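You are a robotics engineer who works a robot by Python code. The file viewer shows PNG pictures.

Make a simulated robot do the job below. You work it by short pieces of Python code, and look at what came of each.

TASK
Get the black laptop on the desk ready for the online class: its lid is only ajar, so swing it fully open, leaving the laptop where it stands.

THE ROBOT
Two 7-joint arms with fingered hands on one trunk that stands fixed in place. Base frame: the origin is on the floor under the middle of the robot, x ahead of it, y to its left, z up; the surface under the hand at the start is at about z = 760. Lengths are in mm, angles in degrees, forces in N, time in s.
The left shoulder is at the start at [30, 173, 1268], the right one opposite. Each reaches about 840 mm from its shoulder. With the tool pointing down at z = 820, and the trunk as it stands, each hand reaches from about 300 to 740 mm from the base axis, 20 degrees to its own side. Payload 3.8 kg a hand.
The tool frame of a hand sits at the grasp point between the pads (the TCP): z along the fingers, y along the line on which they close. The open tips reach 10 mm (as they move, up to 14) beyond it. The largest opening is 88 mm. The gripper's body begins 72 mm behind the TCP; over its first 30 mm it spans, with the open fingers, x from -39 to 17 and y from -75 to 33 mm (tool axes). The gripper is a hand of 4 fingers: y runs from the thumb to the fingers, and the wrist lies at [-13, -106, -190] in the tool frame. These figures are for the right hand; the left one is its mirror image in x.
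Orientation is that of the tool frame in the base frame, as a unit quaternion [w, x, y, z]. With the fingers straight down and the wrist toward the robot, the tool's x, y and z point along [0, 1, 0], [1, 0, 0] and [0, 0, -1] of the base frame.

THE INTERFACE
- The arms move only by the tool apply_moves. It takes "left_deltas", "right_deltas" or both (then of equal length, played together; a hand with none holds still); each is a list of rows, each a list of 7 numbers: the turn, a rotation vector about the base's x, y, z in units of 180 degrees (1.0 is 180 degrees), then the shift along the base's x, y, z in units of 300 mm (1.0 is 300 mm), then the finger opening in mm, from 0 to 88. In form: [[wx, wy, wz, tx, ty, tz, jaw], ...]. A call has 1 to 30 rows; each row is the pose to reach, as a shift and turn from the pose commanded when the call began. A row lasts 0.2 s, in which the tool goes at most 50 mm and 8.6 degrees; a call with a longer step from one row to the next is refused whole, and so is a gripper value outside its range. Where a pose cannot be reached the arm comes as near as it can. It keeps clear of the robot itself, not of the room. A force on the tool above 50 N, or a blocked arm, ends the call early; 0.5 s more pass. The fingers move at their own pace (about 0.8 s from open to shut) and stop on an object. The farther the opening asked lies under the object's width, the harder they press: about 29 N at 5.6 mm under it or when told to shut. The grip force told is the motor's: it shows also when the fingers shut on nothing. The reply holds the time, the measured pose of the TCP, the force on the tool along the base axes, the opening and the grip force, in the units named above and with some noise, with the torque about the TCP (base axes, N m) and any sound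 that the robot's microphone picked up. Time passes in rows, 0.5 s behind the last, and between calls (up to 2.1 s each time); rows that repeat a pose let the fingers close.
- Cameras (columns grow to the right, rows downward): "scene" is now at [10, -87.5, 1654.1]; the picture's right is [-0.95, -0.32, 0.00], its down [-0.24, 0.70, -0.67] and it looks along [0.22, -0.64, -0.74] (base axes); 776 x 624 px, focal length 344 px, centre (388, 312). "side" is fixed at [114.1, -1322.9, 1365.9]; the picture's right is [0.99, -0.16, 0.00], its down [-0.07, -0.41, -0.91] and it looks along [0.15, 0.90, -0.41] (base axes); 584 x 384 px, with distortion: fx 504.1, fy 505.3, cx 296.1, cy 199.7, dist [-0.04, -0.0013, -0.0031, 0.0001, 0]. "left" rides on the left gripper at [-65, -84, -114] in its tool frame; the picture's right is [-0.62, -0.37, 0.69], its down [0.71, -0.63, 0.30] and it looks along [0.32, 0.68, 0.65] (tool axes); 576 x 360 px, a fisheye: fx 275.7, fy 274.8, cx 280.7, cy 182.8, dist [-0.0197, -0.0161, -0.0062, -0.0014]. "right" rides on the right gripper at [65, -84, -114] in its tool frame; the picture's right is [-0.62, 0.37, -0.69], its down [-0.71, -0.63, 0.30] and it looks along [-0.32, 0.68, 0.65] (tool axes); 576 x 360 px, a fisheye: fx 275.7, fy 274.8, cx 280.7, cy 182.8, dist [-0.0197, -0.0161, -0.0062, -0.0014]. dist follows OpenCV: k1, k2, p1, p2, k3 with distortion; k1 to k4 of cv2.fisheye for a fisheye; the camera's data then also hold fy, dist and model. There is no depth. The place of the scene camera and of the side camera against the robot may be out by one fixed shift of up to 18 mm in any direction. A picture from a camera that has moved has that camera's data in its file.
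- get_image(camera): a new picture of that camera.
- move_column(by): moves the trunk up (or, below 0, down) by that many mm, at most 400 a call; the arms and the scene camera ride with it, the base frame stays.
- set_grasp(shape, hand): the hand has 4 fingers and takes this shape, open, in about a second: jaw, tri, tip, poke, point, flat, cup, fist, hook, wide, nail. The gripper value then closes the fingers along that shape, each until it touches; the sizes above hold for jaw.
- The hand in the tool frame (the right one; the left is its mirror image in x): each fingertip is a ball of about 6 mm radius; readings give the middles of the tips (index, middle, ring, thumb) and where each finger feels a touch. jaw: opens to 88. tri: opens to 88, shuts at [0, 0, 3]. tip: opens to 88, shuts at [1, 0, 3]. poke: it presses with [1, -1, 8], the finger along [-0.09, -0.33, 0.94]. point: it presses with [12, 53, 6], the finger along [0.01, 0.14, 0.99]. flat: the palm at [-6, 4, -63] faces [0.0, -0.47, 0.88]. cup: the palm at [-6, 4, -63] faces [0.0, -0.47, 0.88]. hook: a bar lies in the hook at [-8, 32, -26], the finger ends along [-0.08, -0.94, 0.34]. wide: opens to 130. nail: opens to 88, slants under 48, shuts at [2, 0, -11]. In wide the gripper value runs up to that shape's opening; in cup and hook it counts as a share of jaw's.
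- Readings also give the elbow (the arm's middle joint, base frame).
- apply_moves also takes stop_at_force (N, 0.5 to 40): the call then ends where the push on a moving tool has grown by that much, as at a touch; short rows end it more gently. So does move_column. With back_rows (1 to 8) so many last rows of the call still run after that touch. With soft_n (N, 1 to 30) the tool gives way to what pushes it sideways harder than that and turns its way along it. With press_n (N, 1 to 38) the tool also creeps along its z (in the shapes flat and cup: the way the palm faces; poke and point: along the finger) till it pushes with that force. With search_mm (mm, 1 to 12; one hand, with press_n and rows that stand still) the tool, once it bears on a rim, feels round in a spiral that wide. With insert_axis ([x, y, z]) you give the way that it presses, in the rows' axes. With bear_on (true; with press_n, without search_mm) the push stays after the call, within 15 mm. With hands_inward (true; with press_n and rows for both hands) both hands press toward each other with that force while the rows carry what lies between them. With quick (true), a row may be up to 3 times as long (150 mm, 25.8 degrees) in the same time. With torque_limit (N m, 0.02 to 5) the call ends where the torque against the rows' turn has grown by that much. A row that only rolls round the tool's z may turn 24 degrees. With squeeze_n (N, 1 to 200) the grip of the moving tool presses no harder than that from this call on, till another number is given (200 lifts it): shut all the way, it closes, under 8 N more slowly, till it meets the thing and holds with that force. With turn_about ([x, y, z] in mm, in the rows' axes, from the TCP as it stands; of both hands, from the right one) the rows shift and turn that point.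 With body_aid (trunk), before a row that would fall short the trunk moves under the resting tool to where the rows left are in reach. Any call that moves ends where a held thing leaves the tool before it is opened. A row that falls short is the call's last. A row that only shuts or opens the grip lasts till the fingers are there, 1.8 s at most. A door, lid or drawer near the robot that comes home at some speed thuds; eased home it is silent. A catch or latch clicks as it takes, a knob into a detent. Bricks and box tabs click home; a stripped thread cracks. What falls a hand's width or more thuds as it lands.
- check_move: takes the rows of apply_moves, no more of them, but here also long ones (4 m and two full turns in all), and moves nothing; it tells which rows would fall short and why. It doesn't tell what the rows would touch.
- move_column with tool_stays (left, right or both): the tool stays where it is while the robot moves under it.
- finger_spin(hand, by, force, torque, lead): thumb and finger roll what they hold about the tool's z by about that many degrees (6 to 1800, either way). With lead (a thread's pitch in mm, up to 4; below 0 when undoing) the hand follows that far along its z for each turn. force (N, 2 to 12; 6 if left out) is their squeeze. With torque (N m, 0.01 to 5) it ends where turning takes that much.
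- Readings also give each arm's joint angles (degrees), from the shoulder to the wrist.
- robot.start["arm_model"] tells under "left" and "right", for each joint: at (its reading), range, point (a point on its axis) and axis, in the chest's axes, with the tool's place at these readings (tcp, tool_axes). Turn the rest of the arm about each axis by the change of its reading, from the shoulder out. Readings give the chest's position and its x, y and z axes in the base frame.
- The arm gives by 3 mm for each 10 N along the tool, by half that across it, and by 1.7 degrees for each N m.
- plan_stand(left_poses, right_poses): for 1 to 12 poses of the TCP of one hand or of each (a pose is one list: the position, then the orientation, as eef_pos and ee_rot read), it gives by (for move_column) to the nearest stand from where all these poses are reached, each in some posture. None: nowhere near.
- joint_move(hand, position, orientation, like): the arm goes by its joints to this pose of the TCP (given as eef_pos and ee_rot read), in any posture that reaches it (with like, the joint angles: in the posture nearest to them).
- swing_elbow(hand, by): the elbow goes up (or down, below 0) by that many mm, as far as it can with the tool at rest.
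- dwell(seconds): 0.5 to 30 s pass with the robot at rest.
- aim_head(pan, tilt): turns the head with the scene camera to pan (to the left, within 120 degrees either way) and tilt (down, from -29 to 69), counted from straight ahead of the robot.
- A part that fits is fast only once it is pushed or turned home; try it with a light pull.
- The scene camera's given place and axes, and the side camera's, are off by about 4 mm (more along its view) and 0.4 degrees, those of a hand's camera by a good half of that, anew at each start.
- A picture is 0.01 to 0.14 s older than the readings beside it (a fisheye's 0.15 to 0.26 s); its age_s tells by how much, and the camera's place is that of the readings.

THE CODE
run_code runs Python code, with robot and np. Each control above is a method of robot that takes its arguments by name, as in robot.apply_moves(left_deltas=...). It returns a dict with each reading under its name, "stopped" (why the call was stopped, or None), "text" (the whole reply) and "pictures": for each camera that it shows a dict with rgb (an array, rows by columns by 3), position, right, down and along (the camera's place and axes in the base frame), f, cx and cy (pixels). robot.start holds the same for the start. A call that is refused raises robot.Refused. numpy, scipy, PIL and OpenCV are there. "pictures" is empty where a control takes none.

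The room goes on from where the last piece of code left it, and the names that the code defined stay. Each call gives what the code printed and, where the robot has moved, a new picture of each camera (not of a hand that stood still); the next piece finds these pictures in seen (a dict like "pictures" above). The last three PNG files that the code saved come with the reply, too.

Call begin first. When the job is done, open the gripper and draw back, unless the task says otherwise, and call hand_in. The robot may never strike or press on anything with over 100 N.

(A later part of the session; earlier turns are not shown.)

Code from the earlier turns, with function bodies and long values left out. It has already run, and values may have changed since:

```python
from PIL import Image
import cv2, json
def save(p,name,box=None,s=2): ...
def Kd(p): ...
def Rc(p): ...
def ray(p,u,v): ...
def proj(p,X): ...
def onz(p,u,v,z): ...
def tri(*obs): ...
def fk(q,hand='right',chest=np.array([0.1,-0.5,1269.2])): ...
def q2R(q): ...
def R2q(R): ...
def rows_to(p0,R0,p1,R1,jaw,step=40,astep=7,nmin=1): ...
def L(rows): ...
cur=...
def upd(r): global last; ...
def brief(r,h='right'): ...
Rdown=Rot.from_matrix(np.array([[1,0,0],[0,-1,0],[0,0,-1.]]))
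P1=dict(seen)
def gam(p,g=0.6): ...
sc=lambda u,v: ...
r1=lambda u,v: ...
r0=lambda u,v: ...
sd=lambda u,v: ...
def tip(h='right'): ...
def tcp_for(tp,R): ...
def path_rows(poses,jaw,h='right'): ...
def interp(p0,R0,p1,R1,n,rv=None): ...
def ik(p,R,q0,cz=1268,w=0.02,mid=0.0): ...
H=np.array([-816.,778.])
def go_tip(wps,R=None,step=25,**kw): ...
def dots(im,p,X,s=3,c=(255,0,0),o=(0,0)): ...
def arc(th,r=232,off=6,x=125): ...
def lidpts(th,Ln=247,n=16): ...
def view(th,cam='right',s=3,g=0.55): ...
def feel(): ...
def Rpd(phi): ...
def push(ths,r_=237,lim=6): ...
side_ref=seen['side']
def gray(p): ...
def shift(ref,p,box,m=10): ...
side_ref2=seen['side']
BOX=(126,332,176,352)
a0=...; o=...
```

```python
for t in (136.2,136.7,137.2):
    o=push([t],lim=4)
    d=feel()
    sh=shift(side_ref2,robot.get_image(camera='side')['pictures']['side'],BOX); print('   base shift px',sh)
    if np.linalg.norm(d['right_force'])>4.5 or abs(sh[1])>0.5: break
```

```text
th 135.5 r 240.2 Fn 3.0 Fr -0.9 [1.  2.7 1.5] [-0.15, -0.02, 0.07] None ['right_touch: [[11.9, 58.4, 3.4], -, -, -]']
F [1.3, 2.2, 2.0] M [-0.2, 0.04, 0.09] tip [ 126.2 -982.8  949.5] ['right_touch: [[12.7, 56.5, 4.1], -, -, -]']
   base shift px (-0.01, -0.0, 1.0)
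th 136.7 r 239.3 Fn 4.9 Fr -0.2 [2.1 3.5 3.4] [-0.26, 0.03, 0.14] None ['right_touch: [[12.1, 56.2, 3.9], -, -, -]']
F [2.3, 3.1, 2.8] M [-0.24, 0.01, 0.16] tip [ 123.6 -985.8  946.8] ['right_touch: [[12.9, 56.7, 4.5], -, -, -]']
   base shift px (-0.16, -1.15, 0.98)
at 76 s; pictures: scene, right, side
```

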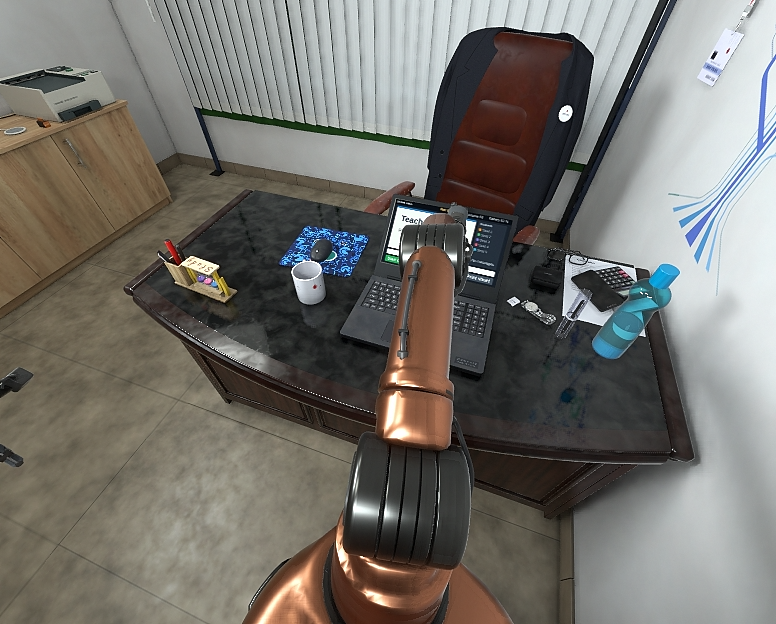

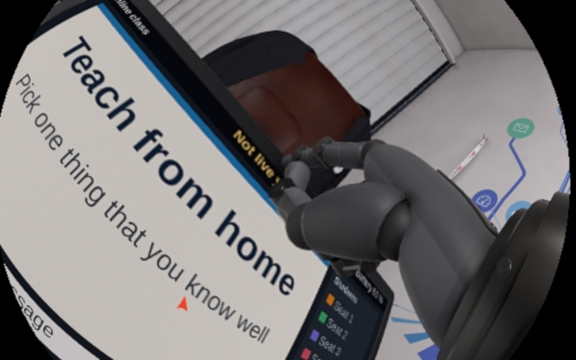

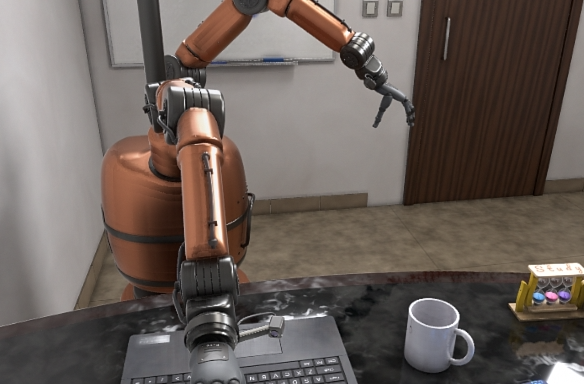

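```python
o=push([136.3,135.9,135.5,135.1,134.7,134.3,133.8,133,132,130],lim=8)
print('   base shift px',shift(side_ref2,robot.get_image(camera='side')['pictures']['side'],BOX))
r=go_tip([[125,-920,1000],[140,-800,1060],[160,-720,1080]],R=Rpd(50),step=20)
print('   base shift px',shift(side_ref2,robot.get_image(camera='side')['pictures']['side'],BOX))
r=upd(robot.move_column(by=170)); brief(r); print(tip())
```

```text
th 130.5 r 234.8 Fn 0.1 Fr 0.9 [ 0.  -0.5  0.8] [0.03, 0.0, 0.01] None []
   base shift px (-0.01, -0.0, 1.0)
t 81.4 stopped None
   right eef_pos [148.9, -680.6, 1046.6]
   right ee_rot [0.345, 0.939, 0.001, 0.002]
   right force [-0.3, -0.5, -0.3]
   right moment [0.02, -0.01, -0.04]
   right finger_gap 80.6
   right gripper_force 0.0
   right joint angles [56.3, 5.4, -13.0, 131.2, 25.1, -56.5, -15.8]
   right elbow [58.5, -332.1, 1375.9]
   right fingertips [[11.1, 52.0, 0.1], [-7.9, -6.1, -49.5], [-21.8, -8.7, -51.8], [15.2, 25.6, -22.3]]
   chest [-0.5, 0.1, 1097.9]
tip [ 160.  -720.3 1080.2]
   base shift px (-0.03, 0.01, 1.0)
t 84.1 stopped None
   right eef_pos [149.4, -680.9, 1216.0]
   right ee_rot [0.346, 0.938, -0.001, 0.0]
   right force [0.3, 0.4, -0.3]
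   right moment [0.02, 0.01, -0.02]
   right finger_gap 80.6
   right gripper_force 0.0
   right joint angles [57.4, 5.3, -12.0, 131.0, 25.0, -56.3, -16.0]
   right elbow [56.7, -338.4, 1545.0]
   right fingertips [[11.1, 52.0, 0.1], [-7.9, -6.1, -49.5], [-21.8, -8.7, -51.8], [15.2, 25.6, -22.3]]
   chest [-0.6, -0.3, 1266.5]
[ 160.4 -720.5 1249.7]
at 84 s; pictures: scene, right, left, side
```

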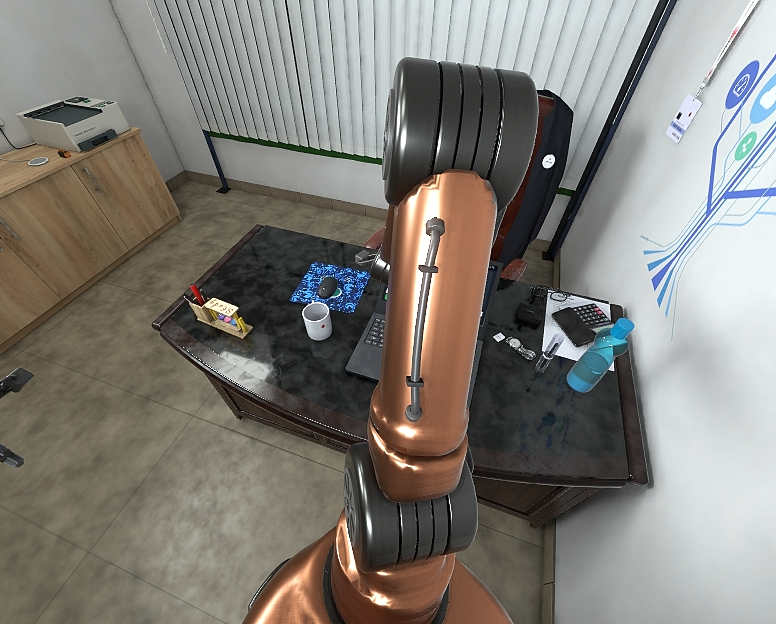

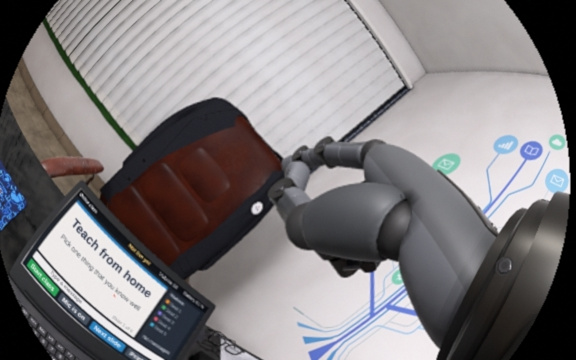

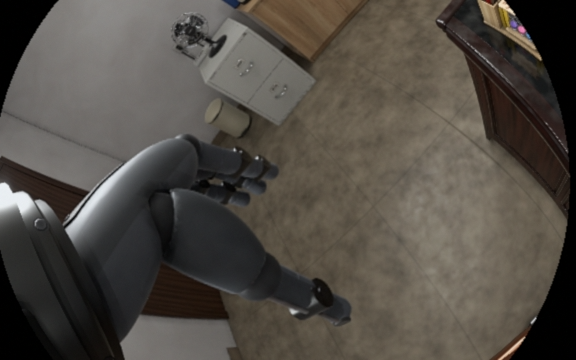

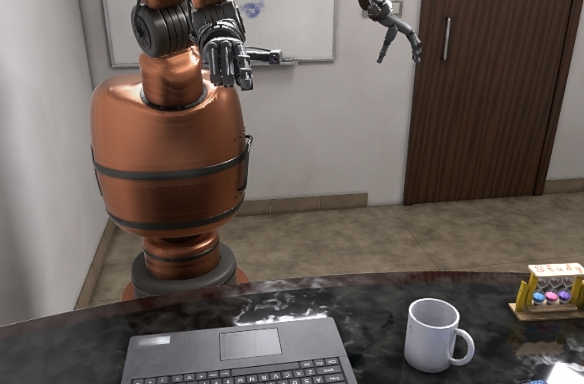

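```python
pr=robot.get_image(camera='right')['pictures']['right']
im=cv2.resize(gam(pr,0.7),None,fx=4,fy=4,interpolation=cv2.INTER_CUBIC); dots(im,pr,lidpts(135),4)
Image.fromarray(im[640:1440,0:1000]).save('right.png')
rows=L(rows_to(*cur['right'],[440,-430,1120],Rdown,88,step=30,astep=5))
c=robot.check_move(right_deltas=rows)['text']; print(c)
if c.startswith('every row'):
    r=upd(robot.apply_moves(right_deltas=rows)); 
    r=upd(robot.set_grasp(shape='jaw',hand='right')); r=upd(robot.dwell(seconds=3)); brief(r)
ps=robot.get_image(camera='scene')['pictures']['scene']
box=(280,230,640,430)
A=Image.fromarray(gam(P1['scene'],0.7)).crop(box).resize((1080,600),Image.LANCZOS)
im=cv2.resize(gam(ps,0.7),None,fx=3,fy=3,interpolation=cv2.INTER_CUBIC); dots(im,ps,lidpts(135)+[0,-15,3],3)
B=Image.fromarray(im).crop(tuple(3*b for b in box))
C=Image.new('RGB',(1080,1200)); C.paste(A,(0,0)); C.paste(B,(0,600)); C.save('cmp.png')
print('base shift vs start px',shift(P1['scene'],ps,(440,385,478,412)),'mug',shift(P1['scene'],ps,(298,298,336,345)))
```

```text
every row is in reach
right fingertips at the last pose, as now bent (base frame): [[451.0, -481.0, 1121.0], [432.0, -423.0, 1170.0], [419.0, -420.0, 1173.0], [455.0, -455.0, 1143.0]]
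t 91.2 stopped None
   right eef_pos [440.6, -428.9, 1121.4]
   right ee_rot [-0.001, 1.0, 0.0, -0.001]
   right force [-0.6, 0.7, -0.4]
   right moment [0.0, 0.01, -0.01]
   right finger_gap 87.9
   right gripper_force 0.1
   right joint angles [28.8, 27.5, 14.3, 106.9, 101.0, -61.5, -54.9]
   right elbow [190.5, -341.6, 1495.0]
   right fingertips [[5.3, 49.9, 2.3], [-10.2, 50.0, 3.2], [-22.8, 49.5, 0.0], [0.4, -50.7, 1.4]]
   chest [0.6, 0.4, 1268.3]
base shift vs start px (-0.09, 0.11, 0.96) mug (1.73, 9.5, 0.21)
at 91 s; pictures: scene, right, side, right.png, cmp.png
```

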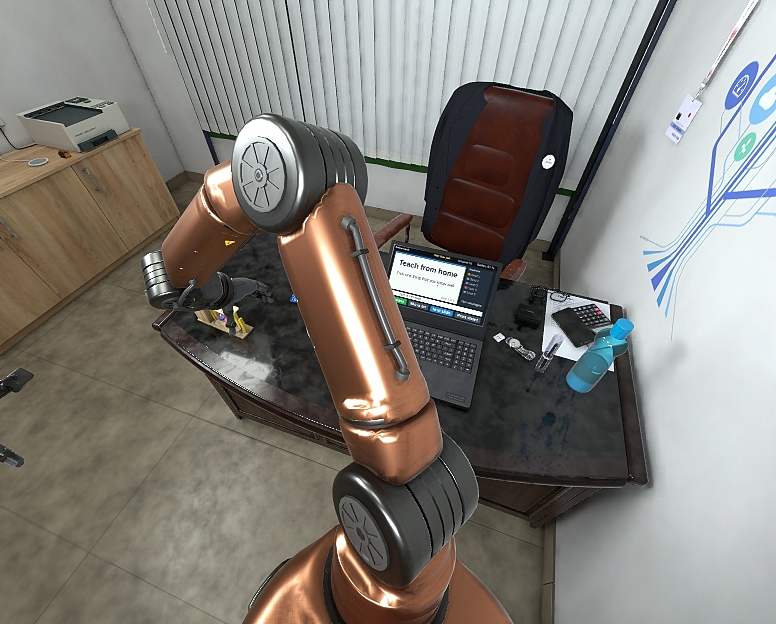

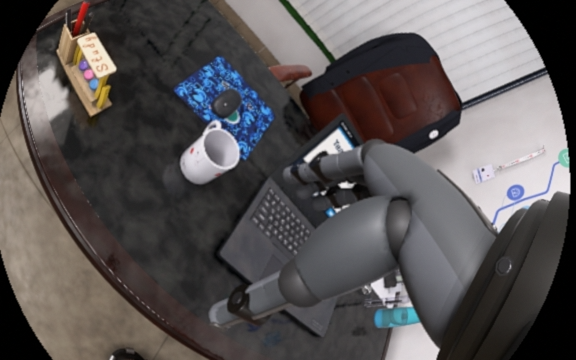

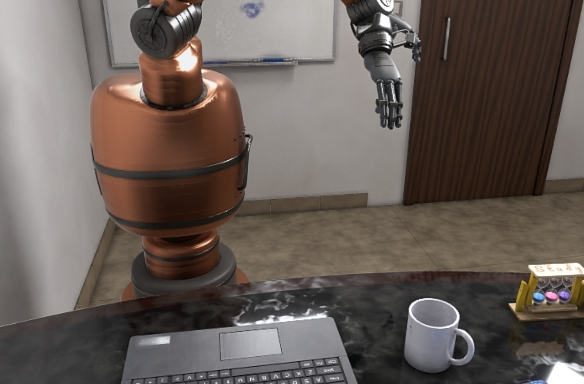

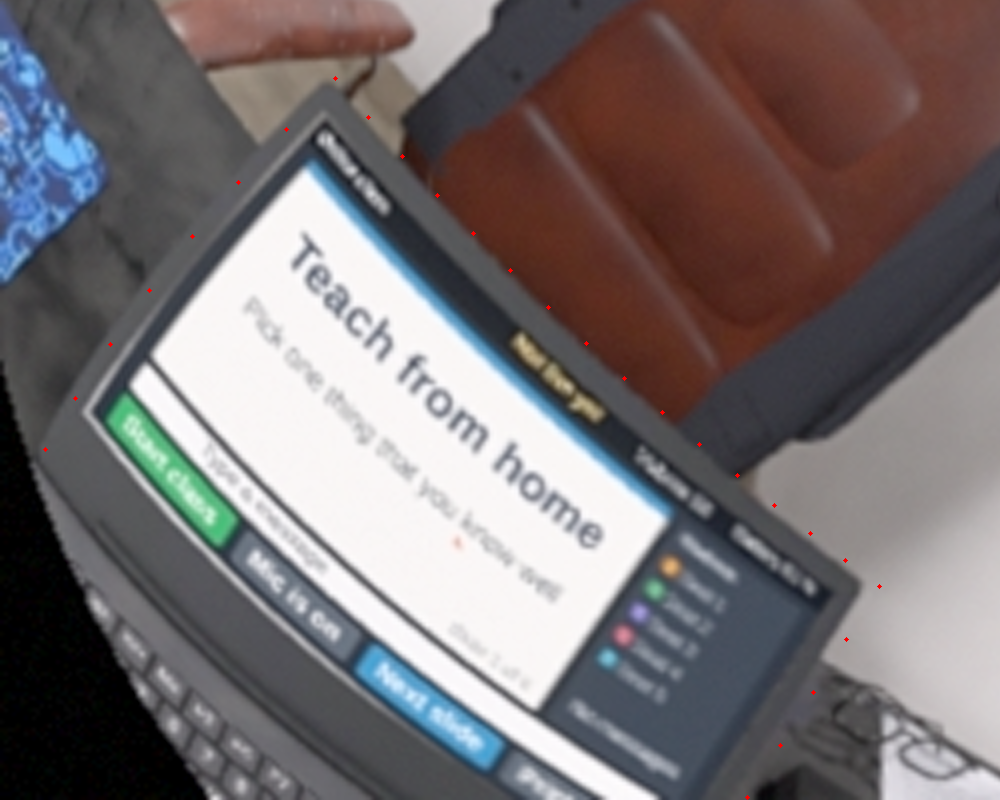

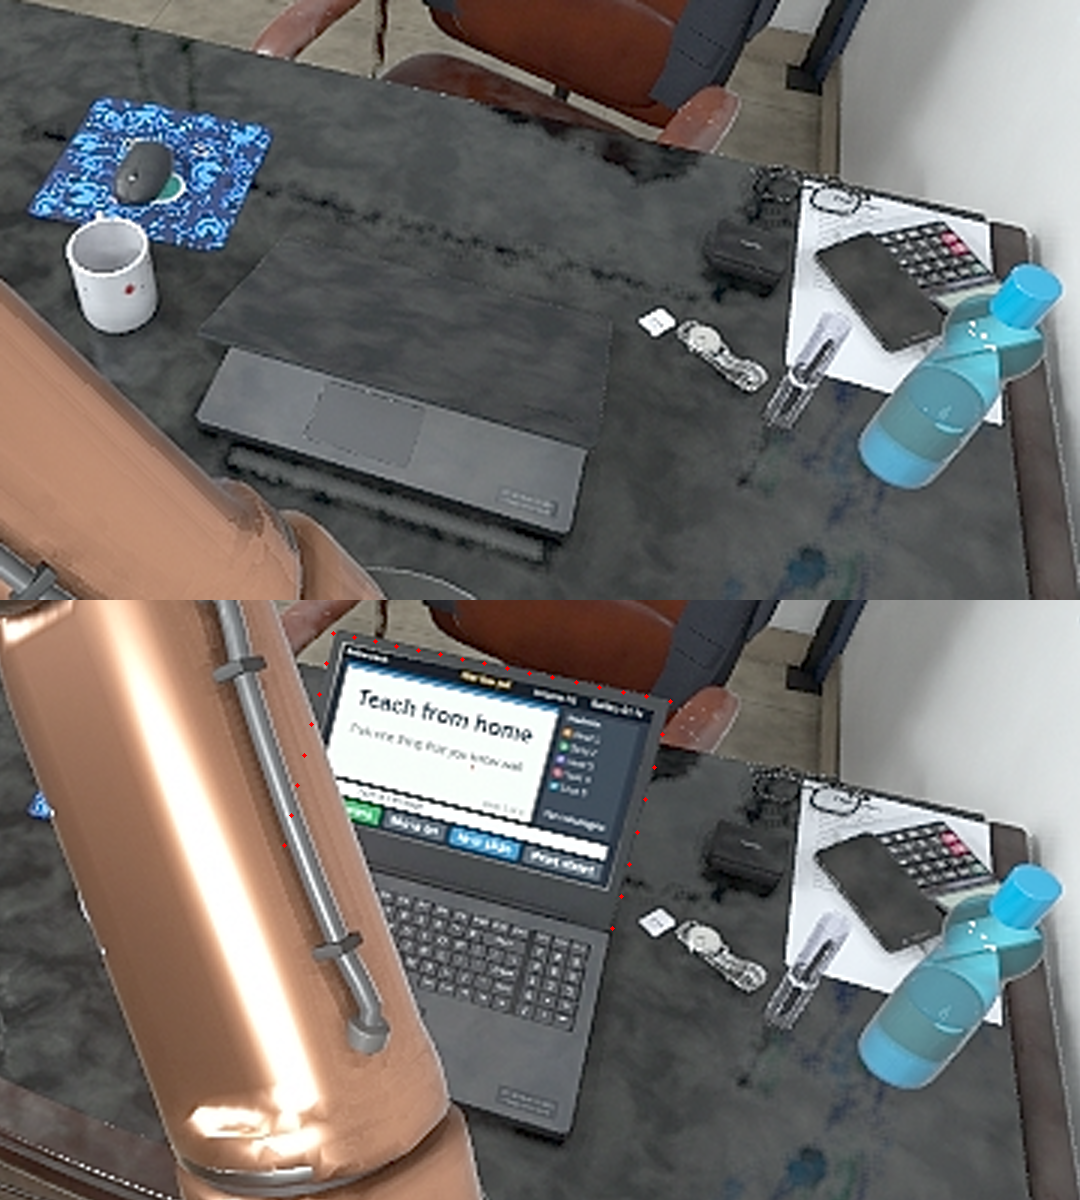

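Request:
hand_in()

```text
Handed in.
```

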